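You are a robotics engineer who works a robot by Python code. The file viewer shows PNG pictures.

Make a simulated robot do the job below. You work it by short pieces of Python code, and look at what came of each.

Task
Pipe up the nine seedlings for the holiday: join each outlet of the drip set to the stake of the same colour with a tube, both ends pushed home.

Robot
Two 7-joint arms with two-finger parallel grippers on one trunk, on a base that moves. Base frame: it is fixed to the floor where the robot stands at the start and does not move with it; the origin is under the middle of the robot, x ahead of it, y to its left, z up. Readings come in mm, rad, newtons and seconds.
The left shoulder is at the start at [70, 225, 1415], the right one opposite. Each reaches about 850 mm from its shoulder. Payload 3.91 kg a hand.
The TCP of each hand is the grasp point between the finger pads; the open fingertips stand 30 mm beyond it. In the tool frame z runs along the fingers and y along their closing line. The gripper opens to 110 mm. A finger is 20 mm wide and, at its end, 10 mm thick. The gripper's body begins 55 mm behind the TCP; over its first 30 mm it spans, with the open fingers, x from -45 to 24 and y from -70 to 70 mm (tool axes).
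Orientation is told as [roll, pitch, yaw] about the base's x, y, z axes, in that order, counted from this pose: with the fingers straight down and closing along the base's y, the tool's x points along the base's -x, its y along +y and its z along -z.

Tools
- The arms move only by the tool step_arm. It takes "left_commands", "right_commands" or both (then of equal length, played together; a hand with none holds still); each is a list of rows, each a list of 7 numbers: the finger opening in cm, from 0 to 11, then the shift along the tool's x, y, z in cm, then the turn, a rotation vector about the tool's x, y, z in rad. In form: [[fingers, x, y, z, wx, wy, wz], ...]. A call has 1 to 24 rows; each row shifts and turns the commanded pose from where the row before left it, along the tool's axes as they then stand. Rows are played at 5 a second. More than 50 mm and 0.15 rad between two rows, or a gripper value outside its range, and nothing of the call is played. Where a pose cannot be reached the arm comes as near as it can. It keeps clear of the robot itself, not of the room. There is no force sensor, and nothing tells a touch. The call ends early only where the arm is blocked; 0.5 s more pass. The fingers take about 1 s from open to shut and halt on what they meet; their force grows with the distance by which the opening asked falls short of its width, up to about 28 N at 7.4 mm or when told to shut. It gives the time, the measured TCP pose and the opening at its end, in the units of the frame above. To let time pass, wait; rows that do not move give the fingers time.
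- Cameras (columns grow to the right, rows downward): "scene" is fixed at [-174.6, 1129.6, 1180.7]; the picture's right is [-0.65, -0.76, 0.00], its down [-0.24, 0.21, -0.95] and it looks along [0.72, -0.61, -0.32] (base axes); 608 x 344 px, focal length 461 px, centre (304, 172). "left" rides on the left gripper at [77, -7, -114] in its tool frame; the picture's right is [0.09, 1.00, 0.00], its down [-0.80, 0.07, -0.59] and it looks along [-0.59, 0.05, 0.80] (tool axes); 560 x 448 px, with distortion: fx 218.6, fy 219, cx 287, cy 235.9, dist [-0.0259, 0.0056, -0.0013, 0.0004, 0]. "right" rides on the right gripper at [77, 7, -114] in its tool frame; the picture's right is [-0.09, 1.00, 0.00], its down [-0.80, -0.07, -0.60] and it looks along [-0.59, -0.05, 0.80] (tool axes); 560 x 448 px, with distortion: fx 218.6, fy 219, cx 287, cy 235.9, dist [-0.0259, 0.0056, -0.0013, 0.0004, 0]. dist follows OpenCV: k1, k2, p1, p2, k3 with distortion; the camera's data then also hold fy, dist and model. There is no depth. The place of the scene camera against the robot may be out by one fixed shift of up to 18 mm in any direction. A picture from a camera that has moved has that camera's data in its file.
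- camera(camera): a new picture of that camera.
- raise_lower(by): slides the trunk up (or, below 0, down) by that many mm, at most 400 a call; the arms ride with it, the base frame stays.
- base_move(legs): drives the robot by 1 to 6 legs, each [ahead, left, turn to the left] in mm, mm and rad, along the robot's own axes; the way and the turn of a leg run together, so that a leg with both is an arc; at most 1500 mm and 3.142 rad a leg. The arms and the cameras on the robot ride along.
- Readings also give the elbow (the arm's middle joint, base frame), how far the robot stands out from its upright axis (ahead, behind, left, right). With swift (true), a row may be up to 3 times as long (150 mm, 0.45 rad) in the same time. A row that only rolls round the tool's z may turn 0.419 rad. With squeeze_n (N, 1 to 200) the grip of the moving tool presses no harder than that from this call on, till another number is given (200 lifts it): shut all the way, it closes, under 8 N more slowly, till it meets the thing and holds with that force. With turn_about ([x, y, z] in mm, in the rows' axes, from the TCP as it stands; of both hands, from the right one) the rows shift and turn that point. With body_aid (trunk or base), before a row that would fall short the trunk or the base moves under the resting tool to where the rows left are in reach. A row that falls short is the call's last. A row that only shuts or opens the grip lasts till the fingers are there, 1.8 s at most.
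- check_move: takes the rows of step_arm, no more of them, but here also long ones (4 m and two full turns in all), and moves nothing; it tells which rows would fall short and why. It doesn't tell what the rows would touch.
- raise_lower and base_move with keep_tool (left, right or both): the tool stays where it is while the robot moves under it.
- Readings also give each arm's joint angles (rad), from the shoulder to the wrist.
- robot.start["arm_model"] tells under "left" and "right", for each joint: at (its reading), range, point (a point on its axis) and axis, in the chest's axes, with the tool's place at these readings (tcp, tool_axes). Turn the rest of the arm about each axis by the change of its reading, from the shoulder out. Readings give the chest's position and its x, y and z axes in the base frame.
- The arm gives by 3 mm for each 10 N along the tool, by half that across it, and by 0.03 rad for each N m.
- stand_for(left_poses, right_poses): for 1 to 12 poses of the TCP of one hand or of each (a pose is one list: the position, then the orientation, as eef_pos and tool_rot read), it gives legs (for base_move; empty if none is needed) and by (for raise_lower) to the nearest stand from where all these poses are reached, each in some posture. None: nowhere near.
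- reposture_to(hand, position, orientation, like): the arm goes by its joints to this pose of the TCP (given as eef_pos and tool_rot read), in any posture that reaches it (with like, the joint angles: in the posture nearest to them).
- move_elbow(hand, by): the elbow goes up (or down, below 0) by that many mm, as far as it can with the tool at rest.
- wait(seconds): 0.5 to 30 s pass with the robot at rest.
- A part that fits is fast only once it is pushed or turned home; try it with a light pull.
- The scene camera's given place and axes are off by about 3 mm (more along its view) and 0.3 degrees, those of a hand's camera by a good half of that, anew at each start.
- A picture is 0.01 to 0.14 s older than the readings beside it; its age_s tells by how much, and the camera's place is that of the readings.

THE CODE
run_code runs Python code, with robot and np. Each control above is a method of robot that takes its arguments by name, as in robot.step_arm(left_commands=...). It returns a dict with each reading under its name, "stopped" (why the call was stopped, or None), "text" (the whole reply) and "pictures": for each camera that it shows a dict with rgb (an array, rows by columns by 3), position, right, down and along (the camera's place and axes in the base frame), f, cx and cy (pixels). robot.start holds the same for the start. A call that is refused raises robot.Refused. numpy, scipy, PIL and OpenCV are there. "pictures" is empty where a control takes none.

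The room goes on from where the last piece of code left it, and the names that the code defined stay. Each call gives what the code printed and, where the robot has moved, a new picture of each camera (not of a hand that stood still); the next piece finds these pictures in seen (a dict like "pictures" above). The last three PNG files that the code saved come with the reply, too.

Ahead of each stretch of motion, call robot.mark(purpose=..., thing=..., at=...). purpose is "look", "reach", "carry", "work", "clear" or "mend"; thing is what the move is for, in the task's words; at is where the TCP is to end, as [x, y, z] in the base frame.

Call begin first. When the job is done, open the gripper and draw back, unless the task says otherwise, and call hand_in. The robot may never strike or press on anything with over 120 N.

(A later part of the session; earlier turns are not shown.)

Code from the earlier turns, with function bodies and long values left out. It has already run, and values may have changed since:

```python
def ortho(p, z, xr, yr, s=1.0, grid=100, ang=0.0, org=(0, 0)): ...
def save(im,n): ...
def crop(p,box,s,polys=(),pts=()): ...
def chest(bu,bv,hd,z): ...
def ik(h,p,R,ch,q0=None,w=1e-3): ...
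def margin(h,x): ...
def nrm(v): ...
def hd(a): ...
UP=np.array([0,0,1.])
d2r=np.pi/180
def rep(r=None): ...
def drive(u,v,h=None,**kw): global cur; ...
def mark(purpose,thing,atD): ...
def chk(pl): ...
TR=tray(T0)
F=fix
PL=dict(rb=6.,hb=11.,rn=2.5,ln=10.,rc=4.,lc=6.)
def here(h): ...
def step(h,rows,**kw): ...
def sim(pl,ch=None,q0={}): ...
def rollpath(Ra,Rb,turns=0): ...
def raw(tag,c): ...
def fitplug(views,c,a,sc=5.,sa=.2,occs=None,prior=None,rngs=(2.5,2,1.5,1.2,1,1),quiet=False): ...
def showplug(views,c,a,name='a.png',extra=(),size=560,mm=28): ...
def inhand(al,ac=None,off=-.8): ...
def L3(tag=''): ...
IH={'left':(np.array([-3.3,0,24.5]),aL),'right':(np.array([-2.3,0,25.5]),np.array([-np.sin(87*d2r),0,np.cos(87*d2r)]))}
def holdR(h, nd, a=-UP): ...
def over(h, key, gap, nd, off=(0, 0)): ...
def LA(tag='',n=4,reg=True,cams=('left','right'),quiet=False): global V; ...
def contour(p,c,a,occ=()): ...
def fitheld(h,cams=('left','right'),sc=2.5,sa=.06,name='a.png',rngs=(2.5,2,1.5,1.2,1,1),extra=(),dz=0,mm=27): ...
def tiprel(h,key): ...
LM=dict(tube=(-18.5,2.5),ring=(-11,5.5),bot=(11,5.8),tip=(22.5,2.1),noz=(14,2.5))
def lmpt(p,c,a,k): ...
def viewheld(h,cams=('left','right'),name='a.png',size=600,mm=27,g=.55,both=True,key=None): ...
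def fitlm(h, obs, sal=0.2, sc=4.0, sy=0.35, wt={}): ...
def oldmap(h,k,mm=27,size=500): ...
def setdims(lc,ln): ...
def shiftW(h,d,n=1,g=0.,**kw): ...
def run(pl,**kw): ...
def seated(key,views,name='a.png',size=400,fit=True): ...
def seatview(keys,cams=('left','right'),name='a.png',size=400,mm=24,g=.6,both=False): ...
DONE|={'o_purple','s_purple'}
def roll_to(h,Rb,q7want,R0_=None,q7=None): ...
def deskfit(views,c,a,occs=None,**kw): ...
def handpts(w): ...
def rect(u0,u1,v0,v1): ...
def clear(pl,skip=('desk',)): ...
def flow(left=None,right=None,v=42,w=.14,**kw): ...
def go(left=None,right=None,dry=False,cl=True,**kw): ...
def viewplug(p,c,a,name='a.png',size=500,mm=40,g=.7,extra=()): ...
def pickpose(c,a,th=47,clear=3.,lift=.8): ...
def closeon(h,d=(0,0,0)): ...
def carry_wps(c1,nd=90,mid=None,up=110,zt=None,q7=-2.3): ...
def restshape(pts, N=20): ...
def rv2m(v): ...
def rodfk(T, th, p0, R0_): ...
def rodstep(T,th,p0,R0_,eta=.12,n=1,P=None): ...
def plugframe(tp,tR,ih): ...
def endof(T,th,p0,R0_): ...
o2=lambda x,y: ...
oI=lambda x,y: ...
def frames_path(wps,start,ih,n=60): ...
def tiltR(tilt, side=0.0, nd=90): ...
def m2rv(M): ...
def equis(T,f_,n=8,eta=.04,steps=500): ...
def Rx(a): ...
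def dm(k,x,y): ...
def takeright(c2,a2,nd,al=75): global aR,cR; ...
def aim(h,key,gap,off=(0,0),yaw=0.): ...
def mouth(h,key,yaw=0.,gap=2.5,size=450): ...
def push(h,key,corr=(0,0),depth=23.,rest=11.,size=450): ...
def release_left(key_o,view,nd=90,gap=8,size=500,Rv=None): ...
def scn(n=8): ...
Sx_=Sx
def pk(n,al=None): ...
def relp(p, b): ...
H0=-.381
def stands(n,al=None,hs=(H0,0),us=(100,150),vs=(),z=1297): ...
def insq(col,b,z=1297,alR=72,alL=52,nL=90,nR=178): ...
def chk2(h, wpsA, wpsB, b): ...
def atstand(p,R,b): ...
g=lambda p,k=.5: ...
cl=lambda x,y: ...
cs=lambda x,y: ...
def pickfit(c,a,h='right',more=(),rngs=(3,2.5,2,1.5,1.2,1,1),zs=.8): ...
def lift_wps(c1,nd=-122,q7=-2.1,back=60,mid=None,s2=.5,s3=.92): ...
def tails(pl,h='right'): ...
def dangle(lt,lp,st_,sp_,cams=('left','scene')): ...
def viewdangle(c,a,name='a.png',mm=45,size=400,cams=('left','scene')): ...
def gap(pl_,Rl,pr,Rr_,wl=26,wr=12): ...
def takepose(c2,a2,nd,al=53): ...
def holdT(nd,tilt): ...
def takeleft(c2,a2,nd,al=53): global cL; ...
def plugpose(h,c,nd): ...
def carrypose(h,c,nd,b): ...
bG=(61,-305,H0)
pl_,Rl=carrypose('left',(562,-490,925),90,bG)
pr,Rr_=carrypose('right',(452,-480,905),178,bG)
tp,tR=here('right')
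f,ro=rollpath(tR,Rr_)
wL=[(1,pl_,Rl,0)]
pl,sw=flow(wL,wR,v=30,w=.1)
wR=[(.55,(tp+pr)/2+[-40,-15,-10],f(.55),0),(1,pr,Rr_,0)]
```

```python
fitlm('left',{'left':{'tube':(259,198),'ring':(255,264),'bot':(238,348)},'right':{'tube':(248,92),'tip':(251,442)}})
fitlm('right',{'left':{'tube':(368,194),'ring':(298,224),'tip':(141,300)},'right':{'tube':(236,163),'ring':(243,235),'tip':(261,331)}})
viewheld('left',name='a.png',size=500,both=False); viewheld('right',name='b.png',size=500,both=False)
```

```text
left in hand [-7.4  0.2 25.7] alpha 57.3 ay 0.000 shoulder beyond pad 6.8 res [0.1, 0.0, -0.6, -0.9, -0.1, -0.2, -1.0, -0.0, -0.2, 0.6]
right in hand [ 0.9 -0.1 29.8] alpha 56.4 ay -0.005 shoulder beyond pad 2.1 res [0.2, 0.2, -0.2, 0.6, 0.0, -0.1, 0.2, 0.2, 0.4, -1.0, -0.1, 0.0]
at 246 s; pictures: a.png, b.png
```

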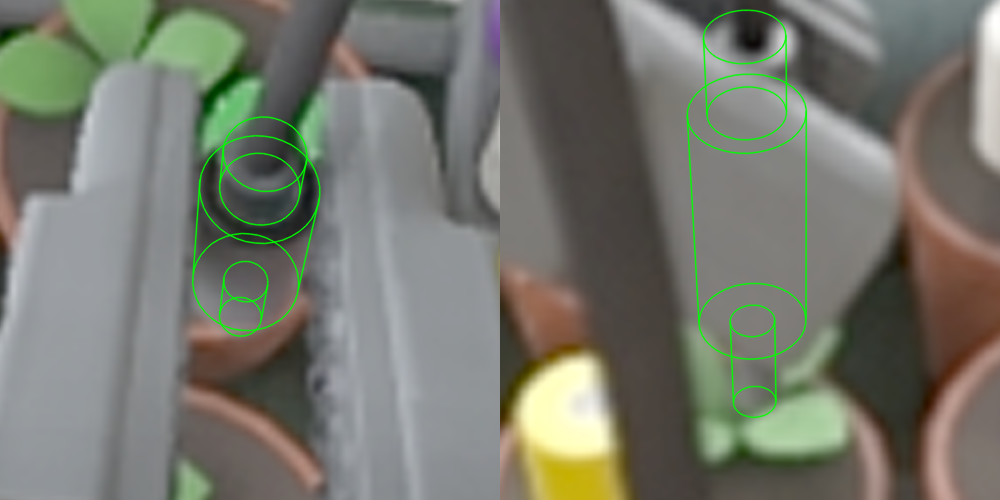

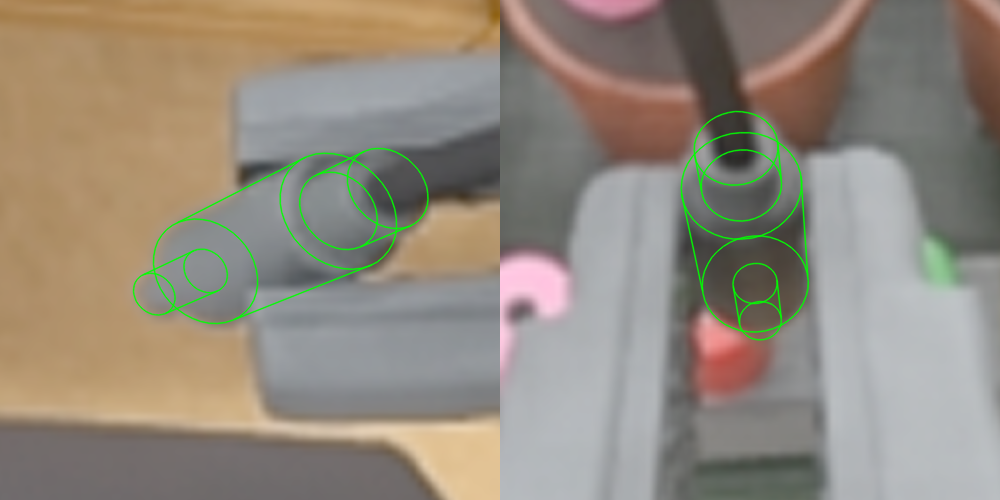

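```python
def tostake(col,cR_,nd=90,gap_=4,yaw=None,ndR=178):
    key='s_'+col; p_,R=over('left',key,gap_,nd); pr,Rr_=plugpose('right',cR_,ndR); tp,tR=here('left')
    mark('carry','tube to the %s stake'%col,p_)
    ok=go([(.7,p_+[0,0,14]+(tp-p_)*[.12,.12,0],R,0),(1,p_,R,0)],[(.85,pr,Rr_,0),(1,None,None,0)],v=20,w=.07)
    LA('mouth',n=3); t=tiprel('left',key); viewheld('left',size=450,key=key); return t
t=tostake('green',(425,-525,835))
```

```text
left clearance {'pots': '10@7'}
right clearance {}
rows 7 | every row is in reach
left reg [0.24, 0.06, 0.46, -0.21, 6.93, -0.01, 0.05] inliers 175 / 189 rms 0.26 5
right reg [-0.2, -0.58, -0.76, -0.26, 0.48, 0.07, -0.35] inliers 374 / 439 rms 0.36 14
left tip - s_green [0.4, -0.22, 3.9] tilt [-0.007, -0.002]
at 248 s; pictures: scene, right, left, a.png
```

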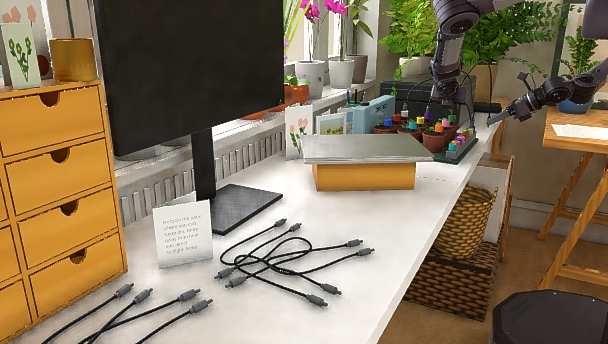

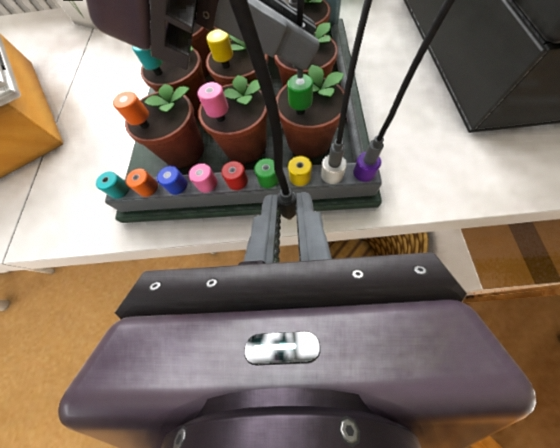

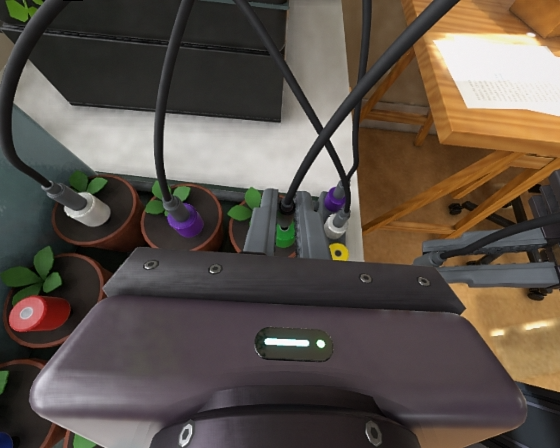

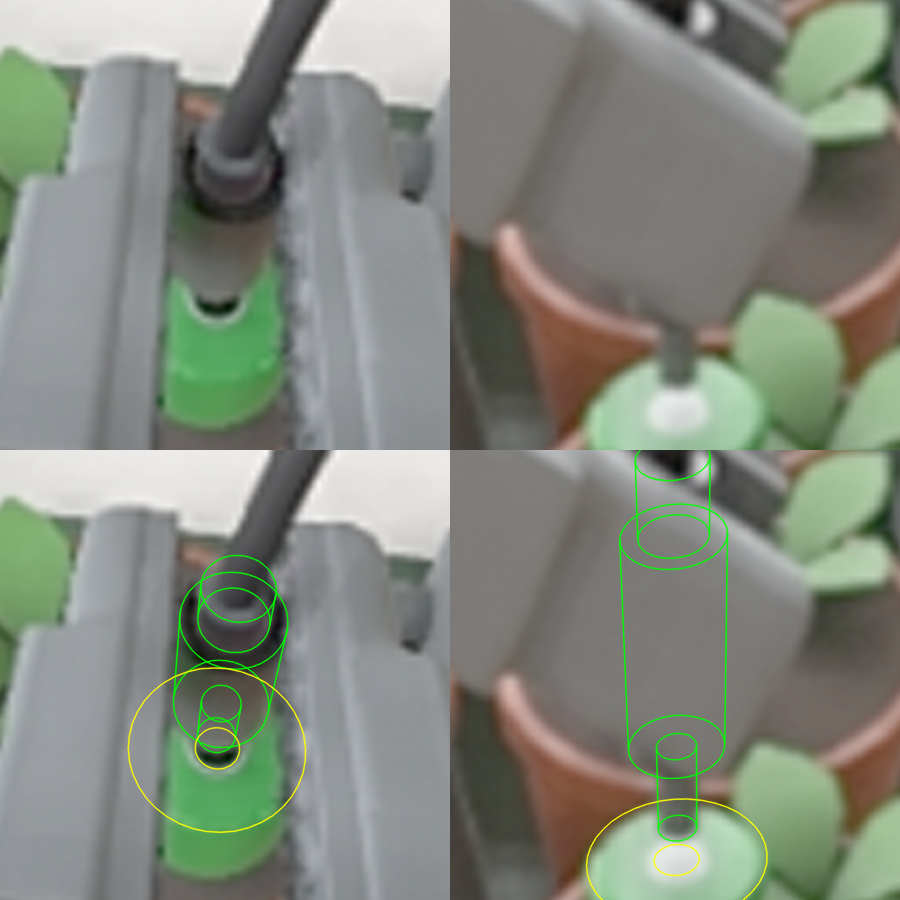

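```python
mark('work','plug into the green stake',aim('left','s_green',-10)[0]); t=push('left','s_green')
```

```text
left tip - s_green [-0.25, -0.43, -10.74] tilt [-0.008, -0.008]
width 11.8
at 251 s; pictures: scene, left, a.png
```

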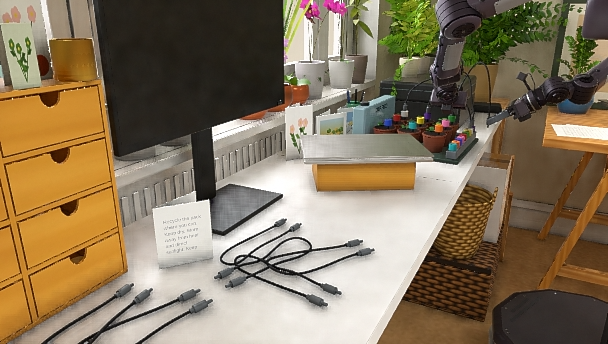

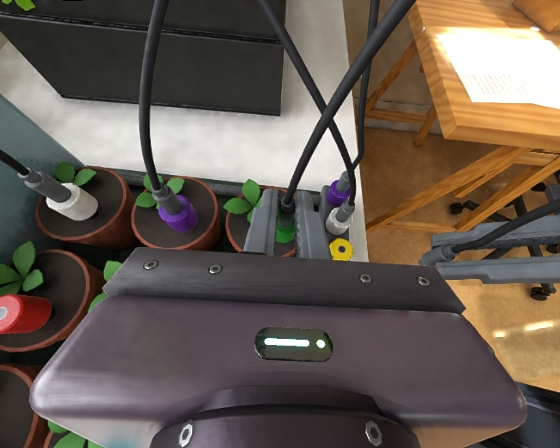

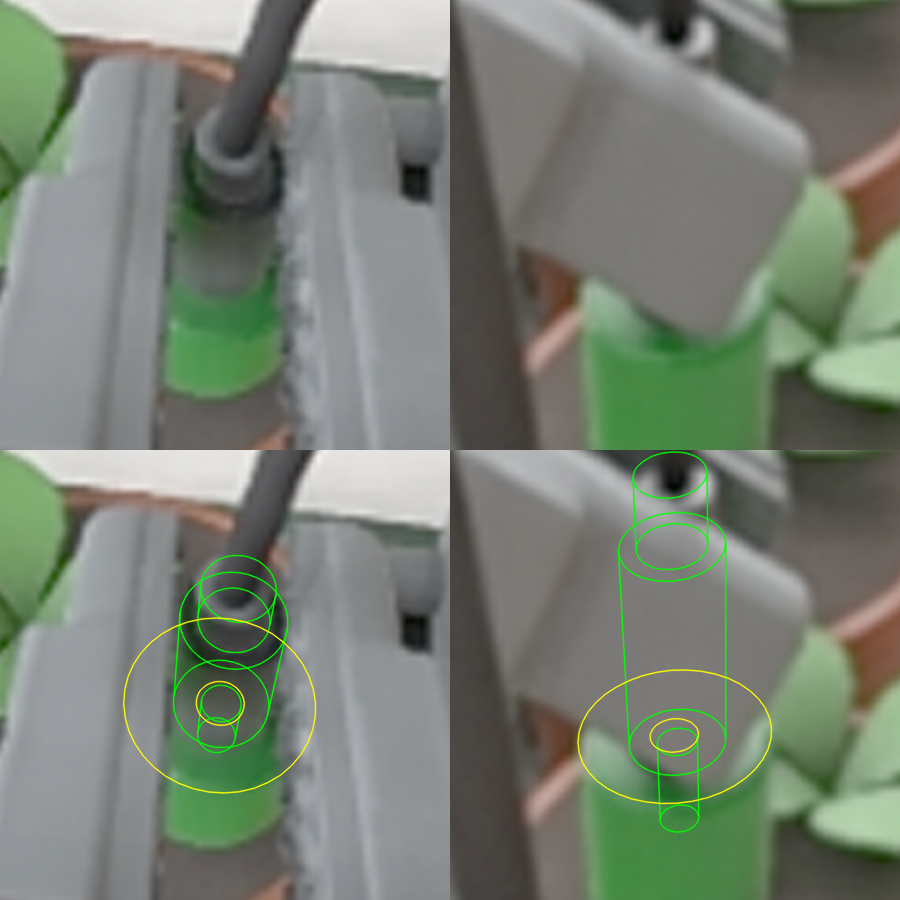

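```python
release_left('o_green',np.array([570,-365,905.]),gap=4,size=450); seatview(['s_green'],name='b.png',both=True)
```

```text
rows 9 | every row is in reach
right tip - o_green [-1.99, 0.43, 3.88] tilt [-0.004, 0.001]
at 254 s; pictures: scene, right, left, a.png, b.png
```

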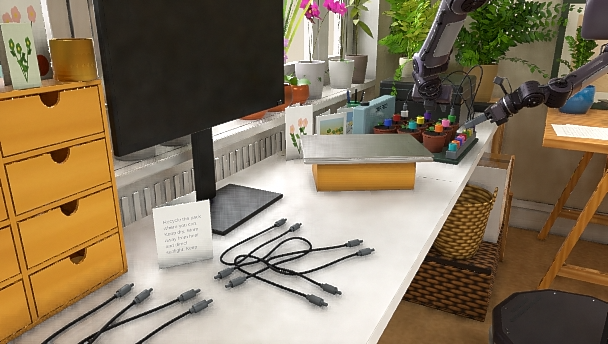

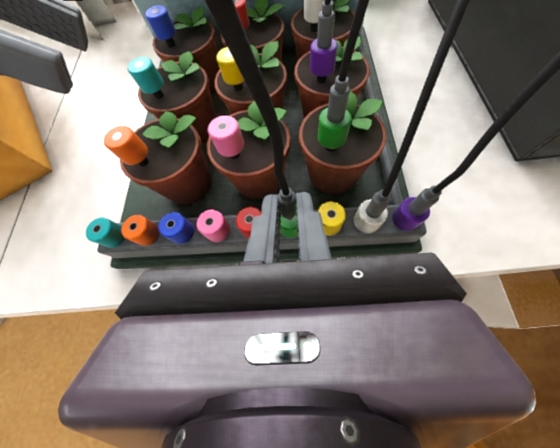

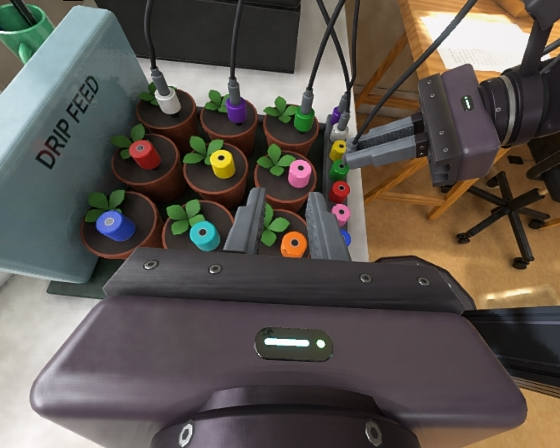

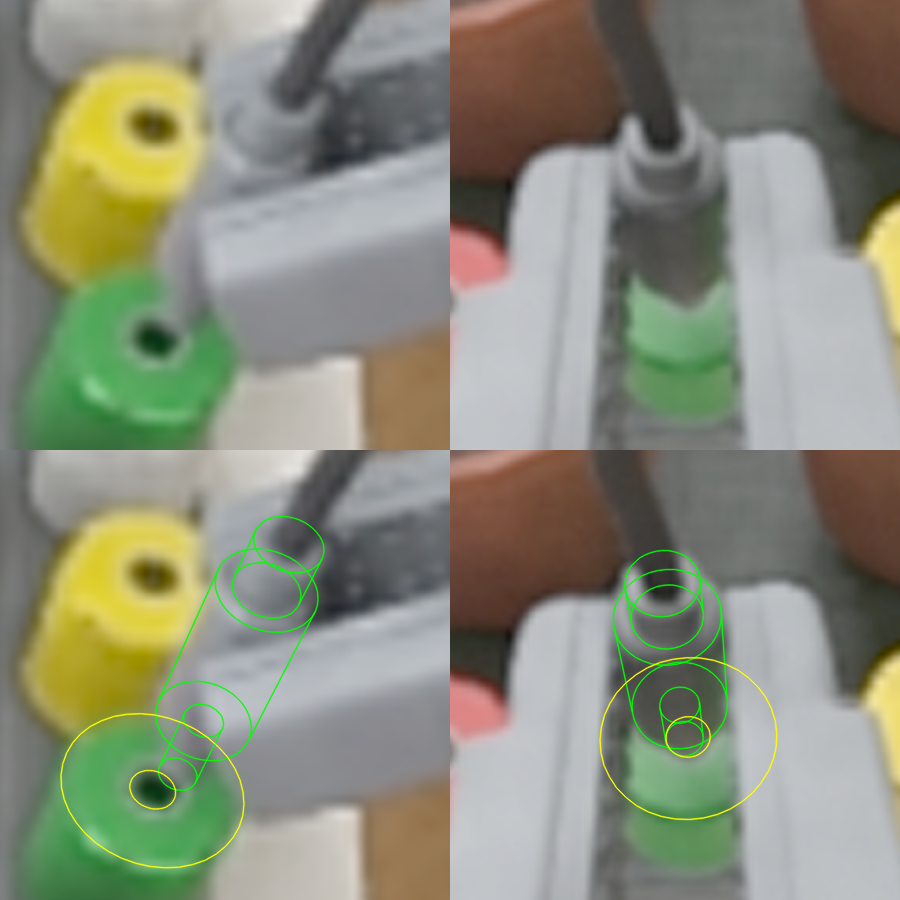

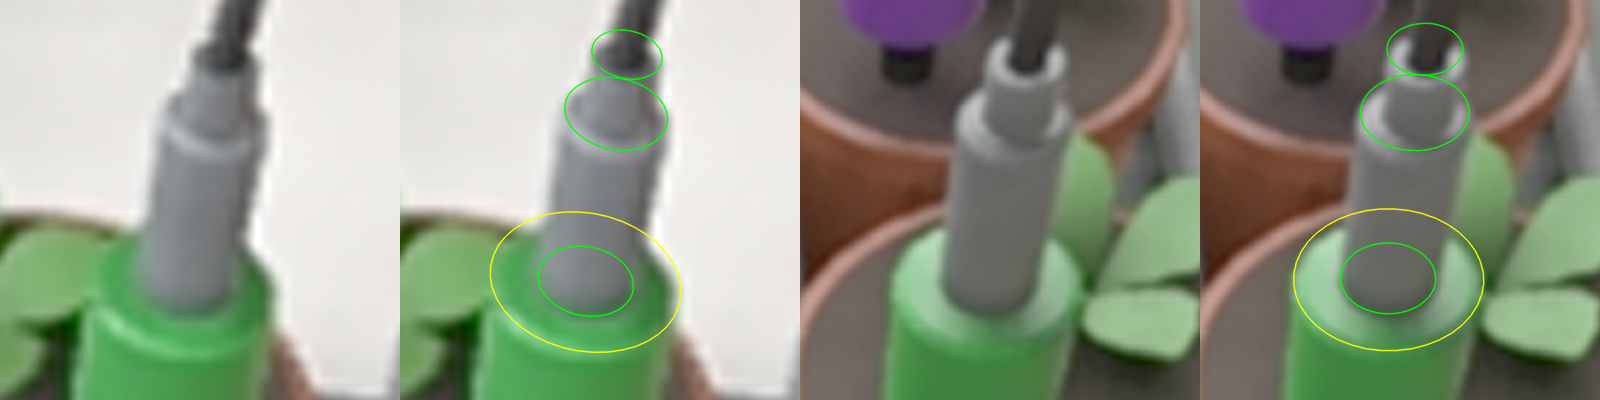

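```python
DONE.add('s_green'); mark('work','plug into the green outlet',aim('right','o_green',-10)[0]); t=push('right','o_green',corr=(.3,0))
```

```text
right tip - o_green [0.43, 0.03, -10.1] tilt [0.002, 0.007]
width 11.7
at 256 s; pictures: scene, right, a.png
```

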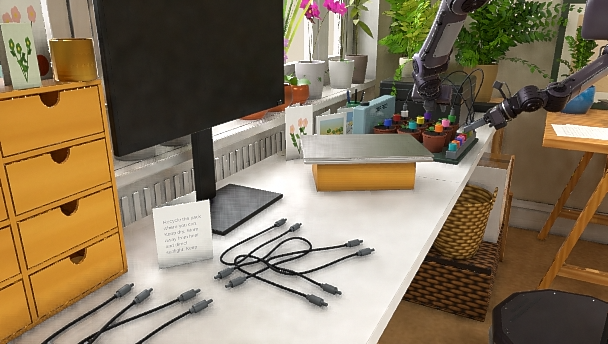

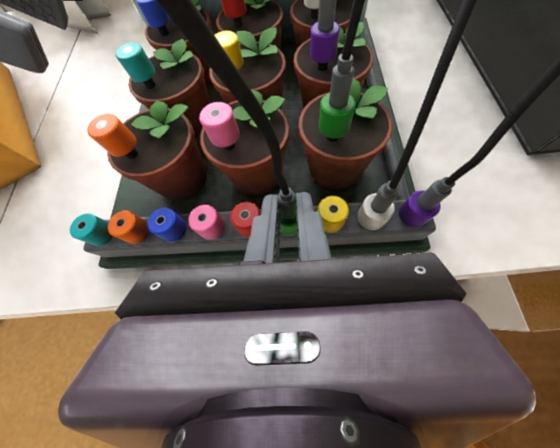

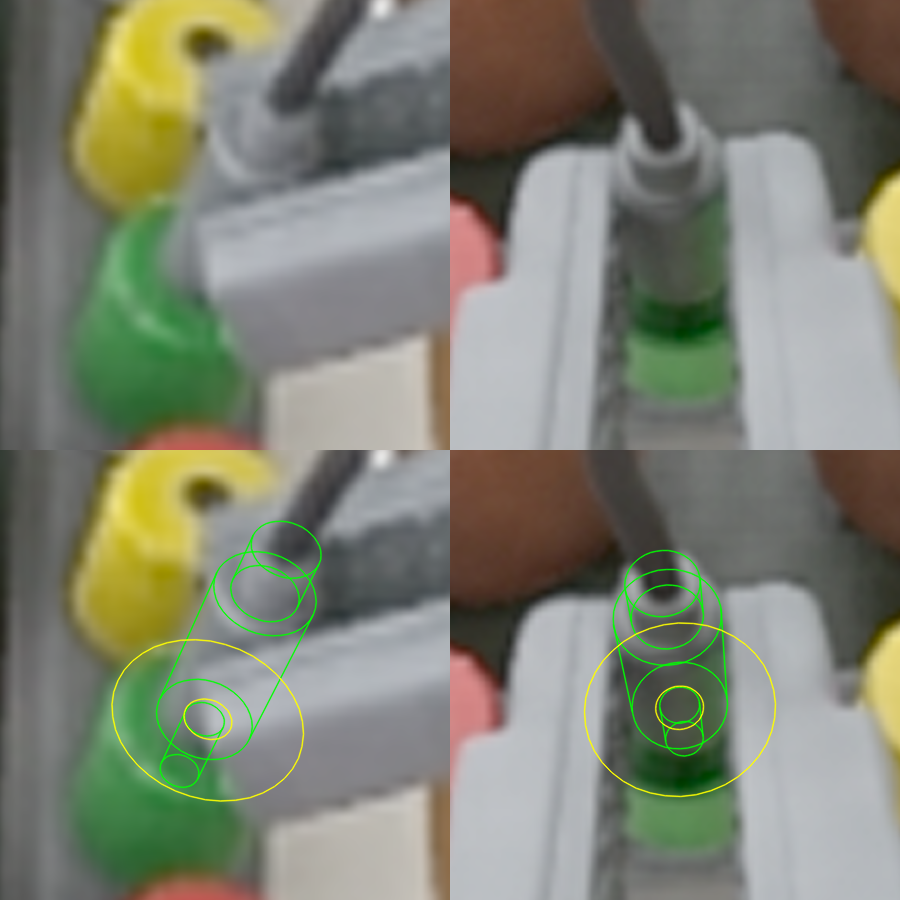

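```python
def release_right(col):
    tp,tR=here('right'); mark('clear','plug in the %s outlet'%col,tp-tR[:,2]*55+[0,0,15]); step('right',[[2.4,0,0,0,0,0,0]])
    LA('rel',n=3,quiet=True); seatview(['o_'+col],both=True)
release_right('green')
Rc=F(raw('carryB','right')); Rs=F(raw('standB','right')); Ls=F(raw('standB','left'))
save(crop(g(Rc,.55),(80,85,360,270),5),'b.png')
ims=[ortho(g(x,.55),739,(500,800),(300,600),2.6,0) for x in (Rc,Rs,Ls,Sx_)]
save(np.vstack([np.hstack(ims[:2]),np.hstack(ims[2:])]),'c.png')
```

```text
at 257 s; pictures: scene, right, a.png, b.png, c.png
```

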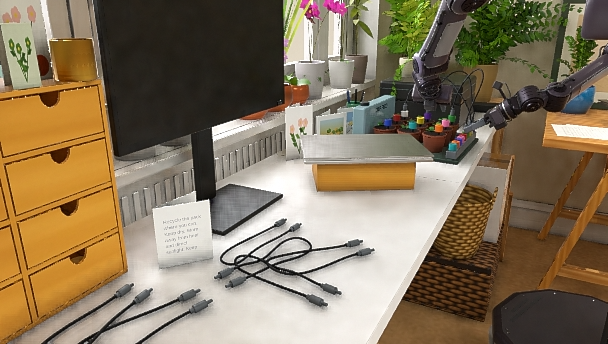

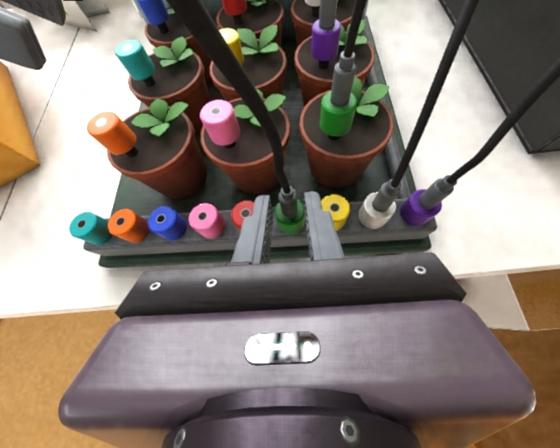

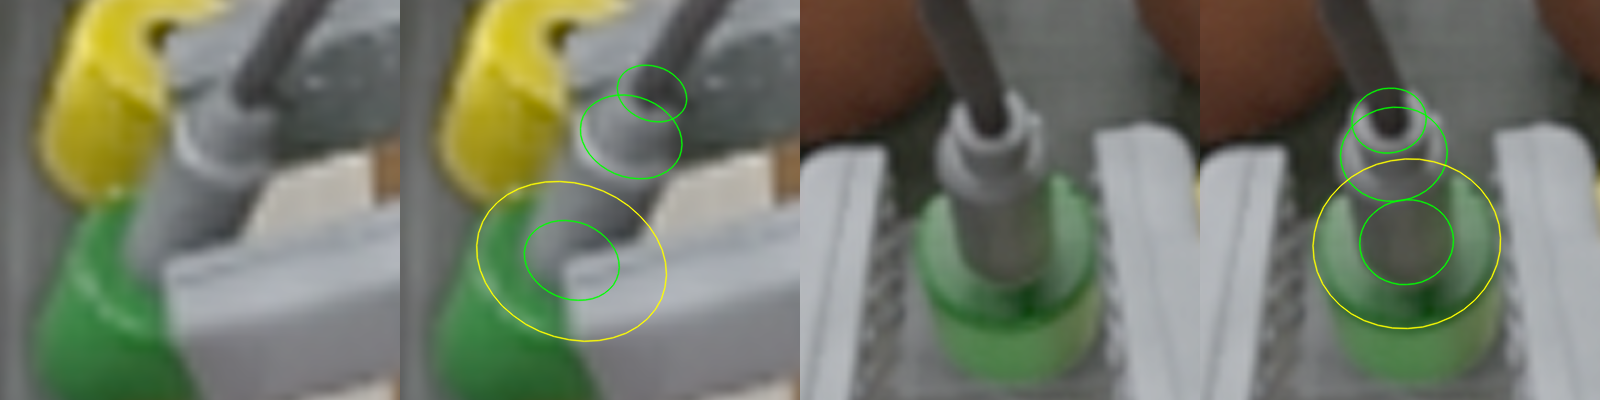

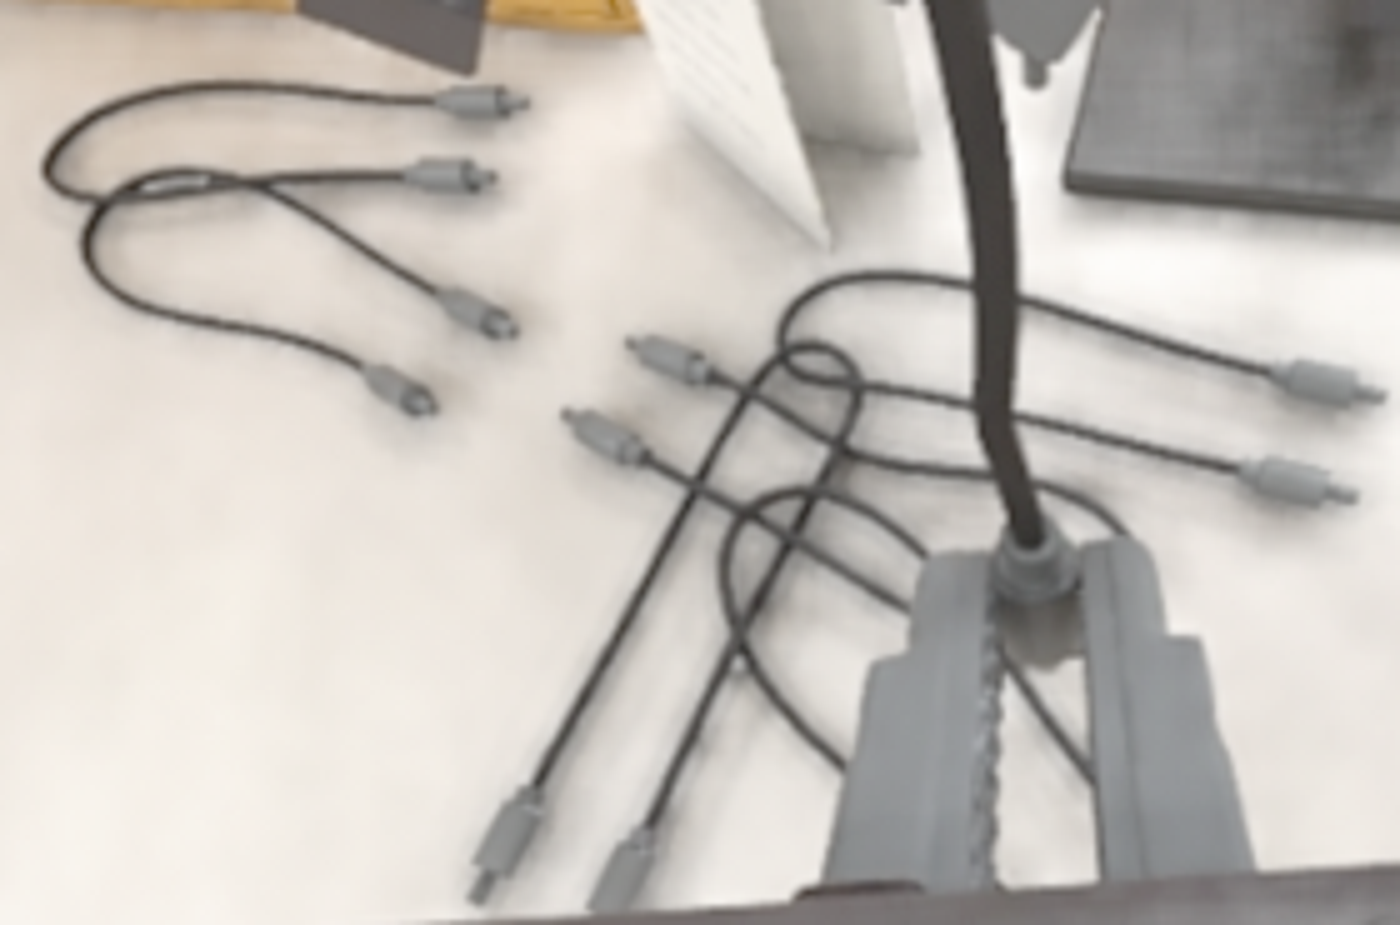

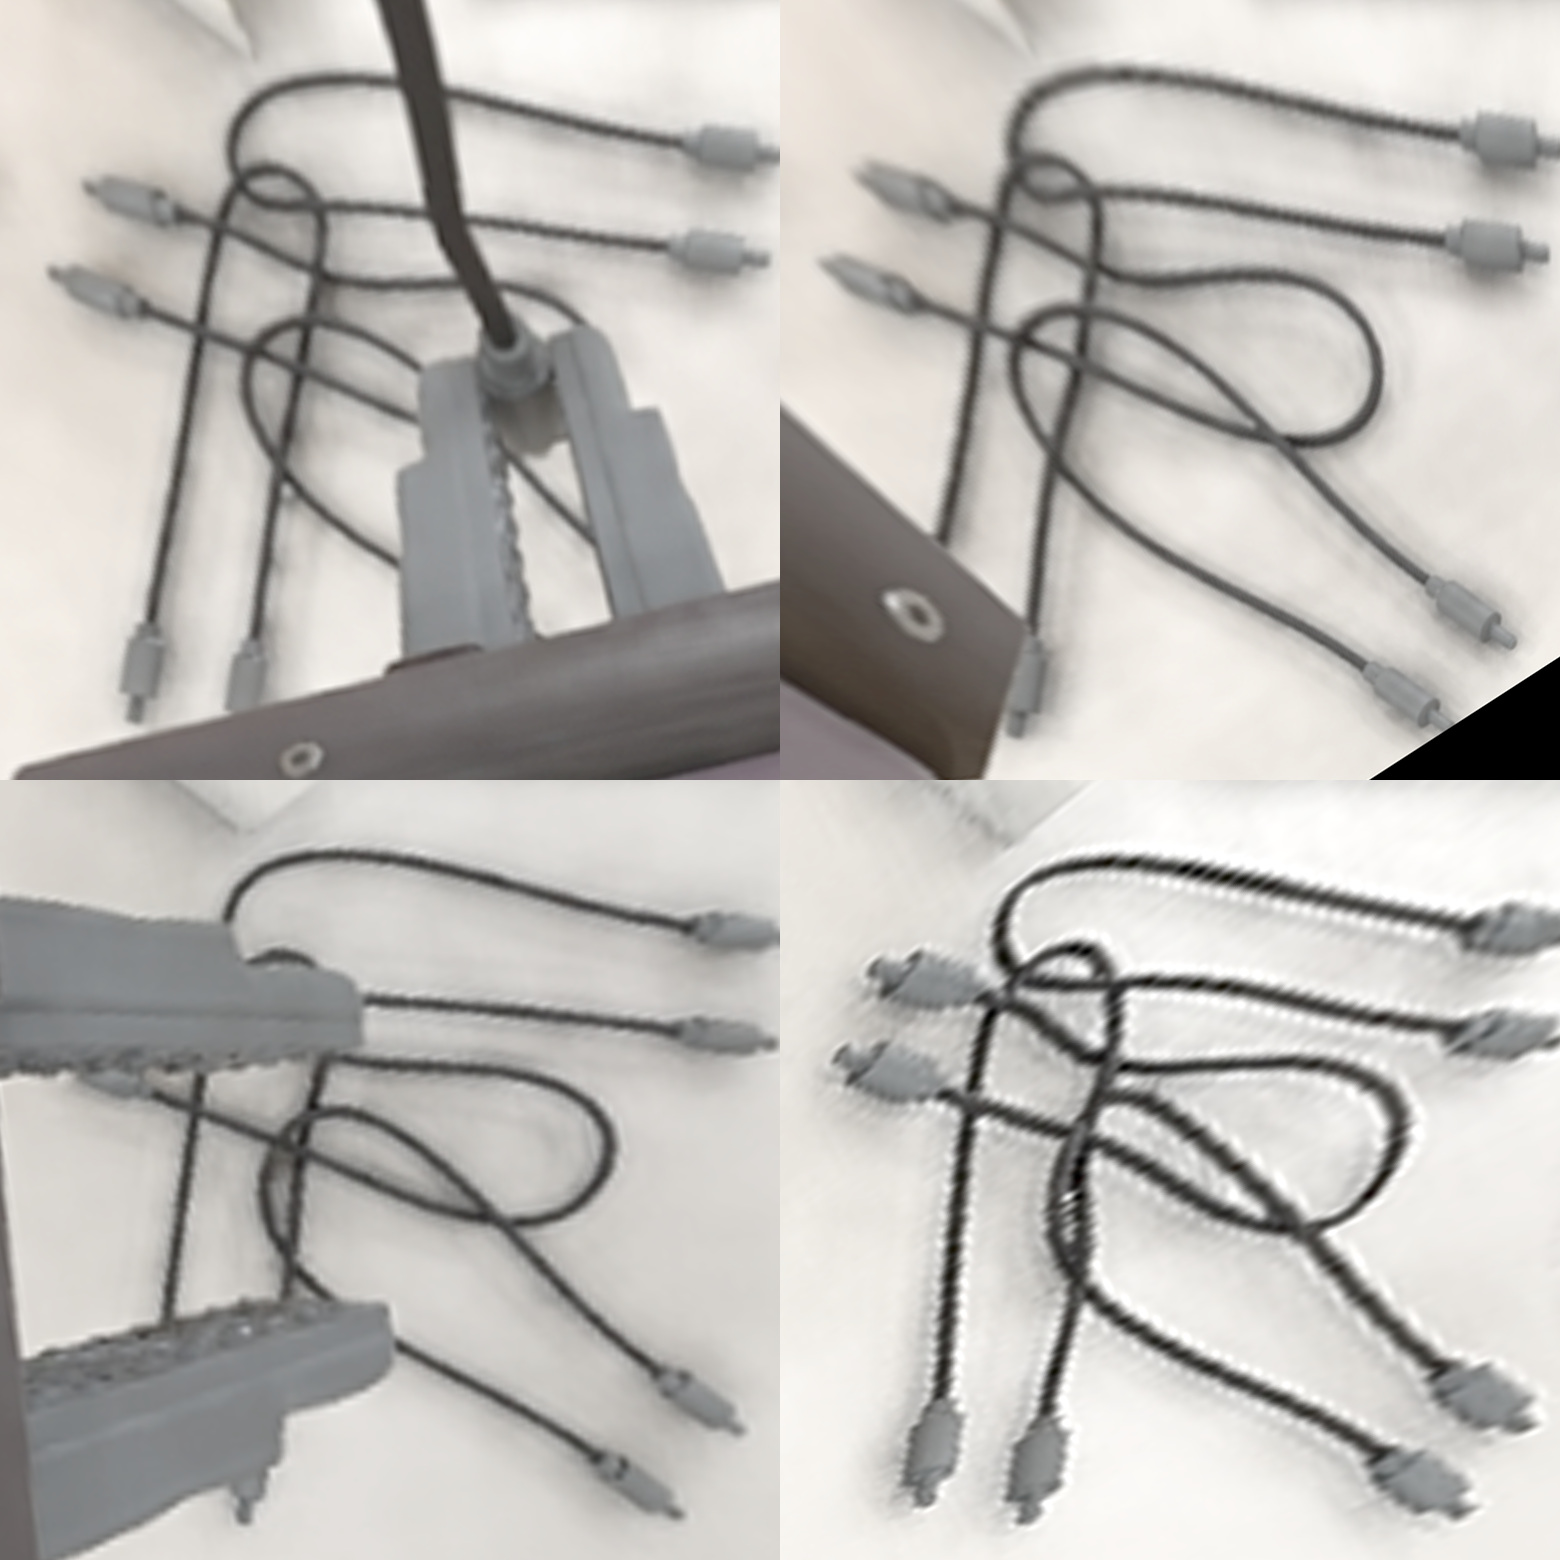

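```python
DONE.add('o_green')
def locate(views,c,az,z=742):
    c,a=fitplug(views,np.array([*c,z],float),nrm(hd(az*d2r)+UP*.07),sc=4,sa=.15,prior=lambda c,a:np.array([(c[2]-z)/1.,(a[2]-.07)/.05]),rngs=(4,3,2.5,2,1.5,1.2,1,1)); print('az %.1f'%np.degrees(np.arctan2(a[1],a[0]))); return c,a
cC,aC=locate([Ls,Sx_],(528,357),-126); showplug([Ls,Sx_],cC,aC,'a.png',size=300,mm=40)
qh=np.array([0.85,1.1,-1.04,1.9,-0.6,0.15,-2.0])
for al in (70,80):
  p,R,ih=pickpose(cC,aC,al)
  for h in (0,.3,.6):
    for u,v in ((60,100),(60,250),(60,400),(140,250),(140,400),(-20,300)):
        ch=chest(u,v,h,1297); x,e,pts=ik('right',p,R,ch,qh)
        print(al,h,(u,v),'e%.3f m%.2f'%(e,margin('right',x).min()),np.array2string(x,precision=2),np.round(pts[3]))
```

```text
plug [529.1 356.5 740.3] [-0.574 -0.818 -0.008] sd [0.21, 0.39, 0.29] [0.016, 0.015] bias [-0.02, -0.02] n [95, 100] rms 0.37
az -125.1
70 0 (60, 100) e0.821 m0.02 [ 0.66 -0.38 -1.09  0.62 -0.47 -0.84 -2.53] [ 300.    1. 1088.]
70 0 (60, 250) e0.254 m0.02 [ 0.64 -0.38 -0.69  0.55 -0.39 -1.37 -2.98] [ 302.  146. 1087.]
70 0 (60, 400) e0.000 m0.11 [ 0.94 -0.28 -0.84  0.15 -1.16 -1.12 -2.4 ] [ 363.  269. 1140.]
70 0 (140, 250) e0.085 m0.02 [ 0.46 -0.38 -0.74  0.74 -0.31 -1.59 -2.98] [ 340.  147. 1059.]
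70 0 (140, 400) e0.000 m0.02 [ 1.06 -0.09 -1.82  0.83 -1.45 -0.25 -1.51] [ 462.  220. 1147.]
70 0 (-20, 300) e0.335 m0.02 [ 0.88 -0.38 -0.67  0.21 -0.44 -1.13 -2.98] [ 268.  196. 1136.]
70 0.3 (60, 100) e0.406 m0.02 [ 0.76 -0.38 -0.56  0.39 -0.38 -1.18 -2.79] [ 347.   78. 1110.]
70 0.3 (60, 250) e0.000 m0.15 [ 0.88 -0.25 -0.5   0.19 -0.88 -1.35 -2.49] [ 389.  202. 1128.]
70 0.3 (60, 400) e0.000 m0.03 [ 1.06  0.24 -1.67  0.86 -1.44 -0.24 -1.56] [ 451.  228. 1150.]
70 0.3 (140, 250) e0.000 m0.02 [ 1.03 -0.25 -1.74  0.48 -1.45 -0.18 -1.44] [ 475.  213. 1147.]
70 0.3 (140, 400) e0.000 m0.02 [ 1.01  0.36 -1.69  1.24 -1.45 -0.31 -1.28] [ 528.  191. 1142.]
70 0.3 (-20, 300) e0.043 m0.02 [ 0.94 -0.18 -0.4   0.12 -0.5  -1.33 -2.98] [ 331.  234. 1140.]
70 0.6 (60, 100) e0.061 m0.02 [ 0.92 -0.27 -0.25  0.12 -0.17 -1.37 -2.98] [ 395.  155. 1139.]
70 0.6 (60, 250) e0.000 m0.06 [ 1.09  0.2  -1.71  0.71 -1.41 -0.08 -1.38] [ 482.  215. 1156.]
70 0.6 (60, 400) e0.000 m0.05 [ 0.91  0.73 -1.51  1.26 -1.41 -0.29 -1.39] [ 503.  204. 1153.]
70 0.6 (140, 250) e0.000 m0.02 [ 1.    0.29 -1.61  1.07 -1.45 -0.24 -1.12] [ 564.  183. 1137.]
70 0.6 (140, 400) e0.000 m0.06 [ 0.83  0.77 -1.51  1.54 -1.41 -0.37 -1.16] [ 573.  184. 1143.]
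70 0.6 (-20, 300) e0.000 m0.07 [ 1.09  0.1  -1.77  0.22 -1.39  0.05 -1.76] [ 388.  290. 1155.]
80 0 (60, 100) e0.650 m0.02 [ 0.66 -0.38 -1.1   0.61 -0.46 -0.8  -2.52] [ 300.    1. 1088.]
80 0 (60, 250) e0.083 m0.02 [ 0.65 -0.38 -0.66  0.53 -0.42 -1.33 -2.97] [ 304.  146. 1088.]
80 0 (60, 400) e0.000 m0.15 [ 1.03 -0.05 -1.59  0.66 -1.32 -0.38 -1.82] [ 382.  207. 1143.]
80 0 (140, 250) e0.000 m0.02 [ 0.74 -0.38 -0.98  0.47 -1.18 -1.12 -2.07] [ 398.  150. 1104.]
80 0 (140, 400) e0.000 m0.06 [ 0.91  0.14 -1.52  1.11 -1.41 -0.56 -1.57] [ 444.  151. 1114.]
80 0 (-20, 300) e0.178 m0.02 [ 0.91 -0.38 -0.65  0.16 -0.47 -1.06 -2.98] [ 272.  195. 1142.]
80 0.3 (60, 100) e0.234 m0.02 [ 0.75 -0.38 -0.58  0.38 -0.37 -1.15 -2.79] [ 346.   78. 1109.]
80 0.3 (60, 250) e0.000 m0.15 [ 1.02 -0.13 -1.47  0.46 -1.31 -0.4  -1.69] [ 414.  181. 1144.]
80 0.3 (60, 400) e0.000 m0.15 [ 0.98  0.45 -1.53  1.16 -1.32 -0.39 -1.55] [ 445.  163. 1142.]
80 0.3 (140, 250) e0.000 m0.05 [ 0.89  0.03 -1.41  0.92 -1.41 -0.58 -1.39] [ 492.  132. 1110.]
80 0.3 (140, 400) e0.000 m0.11 [ 0.87  0.53 -1.51  1.45 -1.36 -0.51 -1.34] [ 508.  134. 1125.]
80 0.3 (-20, 300) e0.000 m0.12 [ 0.98 -0.1  -0.73  0.15 -1.02 -0.97 -2.44] [ 342.  219. 1145.]
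80 0.6 (60, 100) e0.000 m0.17 [ 0.92 -0.17 -0.51  0.21 -0.85 -1.15 -2.3 ] [ 411.  137. 1132.]
80 0.6 (60, 250) e0.000 m0.23 [ 1.1   0.42 -1.73  1.1  -1.23 -0.17 -1.23] [ 508.  155. 1166.]
80 0.6 (60, 400) e0.000 m0.22 [ 0.8   0.89 -1.4   1.48 -1.25 -0.39 -1.41] [ 491.  153. 1157.]
80 0.6 (140, 250) e0.000 m0.10 [ 0.88  0.45 -1.47  1.32 -1.36 -0.46 -1.11] [ 566.  128. 1121.]
80 0.6 (140, 400) e0.000 m0.23 [ 0.71  0.92 -1.42  1.71 -1.24 -0.5  -1.23] [ 560.  137. 1148.]
80 0.6 (-20, 300) e0.000 m0.17 [ 1.01  0.48 -1.47  0.86 -1.29 -0.26 -1.59] [ 425.  181. 1152.]
at 257 s; pictures: a.png
```

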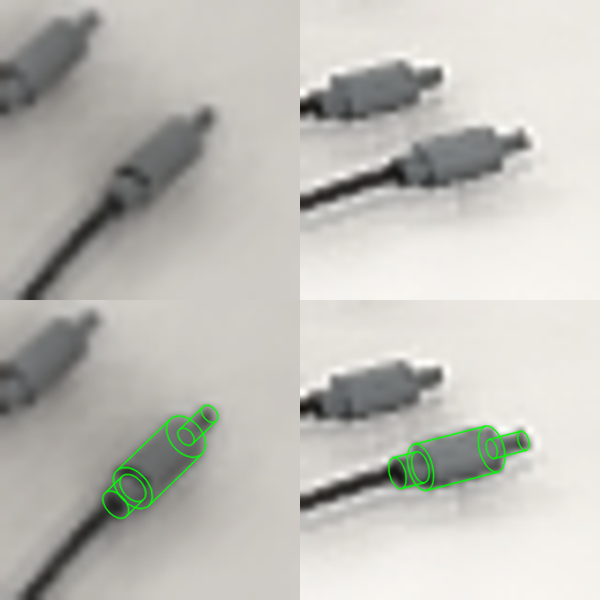

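```python
def search(c,a,als=(78,84),hs=(0,.25,.5),us=(40,100,150),dv=(50,130,210,290),zs=(1297,),q0=None,top=8,vmax=650):
    out=[]
    for al in als:
        p,R,ih=pickpose(c,a,al)
        for h in hs:
            for u in us:
                for d in dv:
                    v=c[1]+d
                    if v>vmax: continue
                    for z in zs:
                        x,e,pts=ik('right',p,R,chest(u,v,h,z),np.array([.9,.5,-1.4,1.2,-1.,-.4,-1.8]) if q0 is None else q0)
                        if e<.005: out.append((margin('right',x).min(),al,(u,round(v),h,z),x,pts[3]))
    for al in als:
        for m,al_,b,x,el in sorted([o for o in out if o[1]==al],key=lambda t:-t[0])[:top]: print('%.2f'%m,al_,b,np.array2string(x,precision=2),np.round(el))
search(cC,aC,zs=(1297,1360))
```

```text
0.73 78 (150, 647, 0.5, 1360) [ 0.55  1.26 -1.63  1.6  -0.74 -0.34 -1.78] [ 501.  260. 1265.]
0.64 78 (100, 647, 0.5, 1360) [ 0.6   1.21 -1.57  1.45 -0.83 -0.26 -1.84] [ 460.  272. 1256.]
0.61 78 (150, 647, 0.5, 1297) [ 0.64  1.43 -1.61  1.81 -0.86 -0.35 -1.73] [ 490.  238. 1246.]
0.57 78 (150, 567, 0.5, 1360) [ 0.59  1.11 -1.56  1.61 -0.89 -0.43 -1.64] [ 516.  212. 1234.]
0.52 78 (40, 647, 0.5, 1360) [ 0.59  1.11 -1.4   1.22 -0.94 -0.22 -1.98] [ 408.  292. 1235.]
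0.52 78 (100, 647, 0.5, 1297) [ 0.69  1.37 -1.55  1.67 -0.94 -0.28 -1.78] [ 451.  248. 1235.]
0.51 78 (100, 567, 0.5, 1360) [ 0.64  1.06 -1.52  1.46 -0.95 -0.36 -1.71] [ 475.  225. 1229.]
0.49 78 (150, 647, 0.25, 1360) [ 0.68  1.   -1.54  1.45 -0.98 -0.42 -1.91] [ 440.  236. 1222.]
0.87 84 (150, 647, 0.5, 1360) [ 0.52  1.33 -1.66  1.64 -0.56 -0.31 -1.84] [ 493.  248. 1279.]
0.81 84 (100, 647, 0.5, 1360) [ 0.57  1.28 -1.6   1.51 -0.66 -0.23 -1.88] [ 452.  259. 1270.]
0.75 84 (150, 567, 0.5, 1360) [ 0.56  1.18 -1.6   1.67 -0.71 -0.43 -1.71] [ 508.  195. 1248.]
0.70 84 (40, 647, 0.5, 1360) [ 0.62  1.19 -1.53  1.3  -0.77 -0.14 -1.96] [ 405.  278. 1254.]
0.69 84 (100, 647, 0.5, 1297) [ 0.66  1.45 -1.59  1.72 -0.77 -0.25 -1.83] [ 439.  236. 1251.]
0.68 84 (100, 567, 0.5, 1360) [ 0.61  1.14 -1.54  1.54 -0.79 -0.35 -1.76] [ 466.  206. 1242.]
0.66 84 (150, 647, 0.5, 1297) [ 0.62  1.5  -1.65  1.86 -0.67 -0.33 -1.81] [ 479.  227. 1263.]
0.64 84 (150, 647, 0.25, 1360) [ 0.64  1.08 -1.54  1.52 -0.83 -0.39 -1.97] [ 426.  218. 1234.]
at 257 s; pictures: none, as the robot has not moved
```

```python
cF,aF=locate([Ls,Sx_],(701,322),-95); cG,aG=locate([Rc,Sx_],(693,640),-108); cH,aH=locate([Rc,Sx_],(795,662),-88); cD,aD=locate([Rc,Sx_],(540,542),172); cE,aE=locate([Rc,Sx_],(720,545),72)
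for n,c,a in(('C',cC,aC),('F',cF,aF)):
    print(n); search(c,a,als=(84,90),hs=(0,.2),us=(100,160),dv=(50,130,210),zs=(1230,1297),top=4)
for n,c,a in(('G',cG,aG),('H',cH,aH)):
    print(n); search(c,a,als=(84,90),hs=(.2,.45,.7),us=(160,),dv=(-100,-20),zs=(1170,1230,1297),top=4)
```

```text
plug [701.1 323.1 739.5] [-0.124 -0.992 -0.016] sd [0.25, 0.58, 0.39] [0.016, 0.017] bias [0.02, -0.03] n [91, 89] rms 0.40
az -97.1
plug [694.4 643.5 741.5] [-0.394 -0.912  0.114] sd [0.18, 0.25, 0.23] [0.016, 0.019] bias [-0.03, -0.0] n [66, 106] rms 0.51
az -113.3
plug [794.6 665.8 741.5] [ 0.041 -0.998  0.042] sd [0.33, 0.3, 0.28] [0.011, 0.021] bias [-0.01, 0.01] n [78, 101] rms 0.37
az -87.6
plug [541.8 543.9 741. ] [-0.987  0.162  0.01 ] sd [0.2, 0.13, 0.14] [0.011, 0.01] bias [-0.13, 0.04] n [90, 82] rms 0.55
az 170.7
plug [720.6 545.9 740.8] [ 0.316  0.947 -0.049] sd [0.23, 0.26, 0.25] [0.014, 0.017] bias [0.02, -0.03] n [97, 86] rms 0.49
az 71.6
C
0.35 84 (160, 567, 0.2, 1297) [ 0.77  0.98 -1.5   1.72 -1.12 -0.51 -1.69] [ 444.  149. 1166.]
0.30 84 (100, 567, 0.2, 1297) [ 0.84  0.89 -1.47  1.52 -1.16 -0.44 -1.78] [ 404.  171. 1162.]
0.26 84 (100, 487, 0.2, 1297) [ 0.93  0.68 -1.56  1.46 -1.21 -0.44 -1.61] [ 437.  146. 1150.]
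0.25 84 (100, 567, 0, 1297) [ 0.96  0.61 -1.55  1.33 -1.22 -0.43 -1.86] [ 377.  184. 1149.]
0.52 90 (160, 567, 0.2, 1297) [ 0.73  1.07 -1.51  1.79 -0.94 -0.5  -1.79] [ 427.  129. 1178.]
0.45 90 (100, 567, 0.2, 1297) [ 0.8   0.98 -1.46  1.6  -1.01 -0.42 -1.85] [ 388.  149. 1170.]
0.40 90 (160, 487, 0.2, 1297) [ 0.76  0.85 -1.5   1.74 -1.07 -0.59 -1.61] [ 458.   98. 1143.]
0.39 90 (160, 567, 0, 1297) [ 0.83  0.82 -1.51  1.64 -1.07 -0.52 -1.85] [ 389.  134. 1149.]
F
0.36 84 (100, 533, 0.2, 1297) [ 1.11  0.46 -1.68  0.67 -1.11 -0.11 -2.58] [ 476.  261. 1171.]
0.34 84 (160, 533, 0.2, 1297) [ 1.03  0.67 -1.59  1.09 -1.13 -0.28 -2.43] [ 512.  197. 1170.]
0.33 84 (100, 453, 0.2, 1297) [ 1.12  0.25 -1.69  0.52 -1.14 -0.11 -2.52] [ 480.  243. 1166.]
0.33 84 (160, 533, 0, 1297) [ 1.11  0.31 -1.68  0.78 -1.14 -0.22 -2.55] [ 486.  231. 1165.]
0.42 90 (160, 533, 0.2, 1297) [ 1.01  0.75 -1.57  1.14 -1.05 -0.21 -2.48] [ 502.  177. 1172.]
0.39 90 (100, 533, 0.2, 1297) [ 1.09  0.54 -1.65  0.74 -1.05 -0.04 -2.61] [ 470.  237. 1173.]
0.39 90 (160, 533, 0, 1297) [ 1.1   0.39 -1.68  0.85 -1.07 -0.14 -2.57] [ 479.  208. 1167.]
0.39 90 (100, 453, 0.2, 1297) [ 1.1   0.36 -1.65  0.66 -1.08 -0.07 -2.52] [ 479.  209. 1167.]
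G
0.28 84 (160, 623, 0.7, 1297) [ 0.86  0.86 -1.4   1.3  -1.18 -0.34 -1.67] [ 620.  434. 1162.]
0.25 84 (160, 543, 0.7, 1297) [ 0.97  0.61 -1.48  1.08 -1.22 -0.3  -1.63] [ 622.  430. 1155.]
0.24 84 (160, 623, 0.2, 1297) [ 1.05 -0.02 -1.51  0.47 -1.22 -0.34 -2.09] [ 520.  492. 1150.]
0.23 84 (160, 623, 0.45, 1297) [ 0.99  0.46 -1.48  0.99 -1.24 -0.35 -1.81] [ 579.  445. 1148.]
0.42 90 (160, 623, 0.7, 1297) [ 0.81  0.95 -1.38  1.41 -1.05 -0.34 -1.7 ] [ 614.  405. 1167.]
0.34 90 (160, 543, 0.7, 1297) [ 0.88  0.71 -1.37  1.22 -1.12 -0.37 -1.67] [ 618.  393. 1147.]
0.33 90 (160, 623, 0.45, 1297) [ 0.94  0.57 -1.43  1.14 -1.14 -0.38 -1.84] [ 574.  409. 1144.]
0.32 90 (160, 623, 0.2, 1297) [ 1.03  0.15 -1.5   0.75 -1.15 -0.34 -2.03] [ 527.  441. 1143.]
H
0.34 84 (160, 646, 0.7, 1297) [ 1.02  0.7  -1.54  0.86 -1.13 -0.18 -2.35] [ 631.  511. 1172.]
0.31 84 (160, 566, 0.7, 1297) [ 1.09  0.39 -1.61  0.49 -1.15 -0.09 -2.37] [ 612.  524. 1165.]
0.26 84 (160, 646, 0.45, 1297) [ 1.16  0.09 -2.15  0.3  -1.04  0.33 -2.3 ] [ 567.  579. 1168.]
0.19 84 (160, 646, 0.7, 1230) [ 1.12  0.83 -1.5   1.09 -1.28 -0.21 -2.25] [ 641.  481. 1136.]
0.42 90 (160, 646, 0.7, 1297) [ 0.99  0.79 -1.51  0.95 -1.05 -0.12 -2.37] [ 630.  483. 1174.]
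0.41 90 (160, 646, 0.45, 1297) [ 1.13  0.26 -1.75  0.45 -1.06  0.06 -2.48] [ 583.  533. 1168.]
0.39 90 (160, 566, 0.7, 1297) [ 1.06  0.53 -1.55  0.68 -1.08 -0.09 -2.35] [ 624.  483. 1166.]
0.26 90 (160, 646, 0.7, 1230) [ 1.05  0.91 -1.41  1.16 -1.2  -0.18 -2.3 ] [ 636.  454. 1134.]
at 257 s; pictures: none, as the robot has not moved
```

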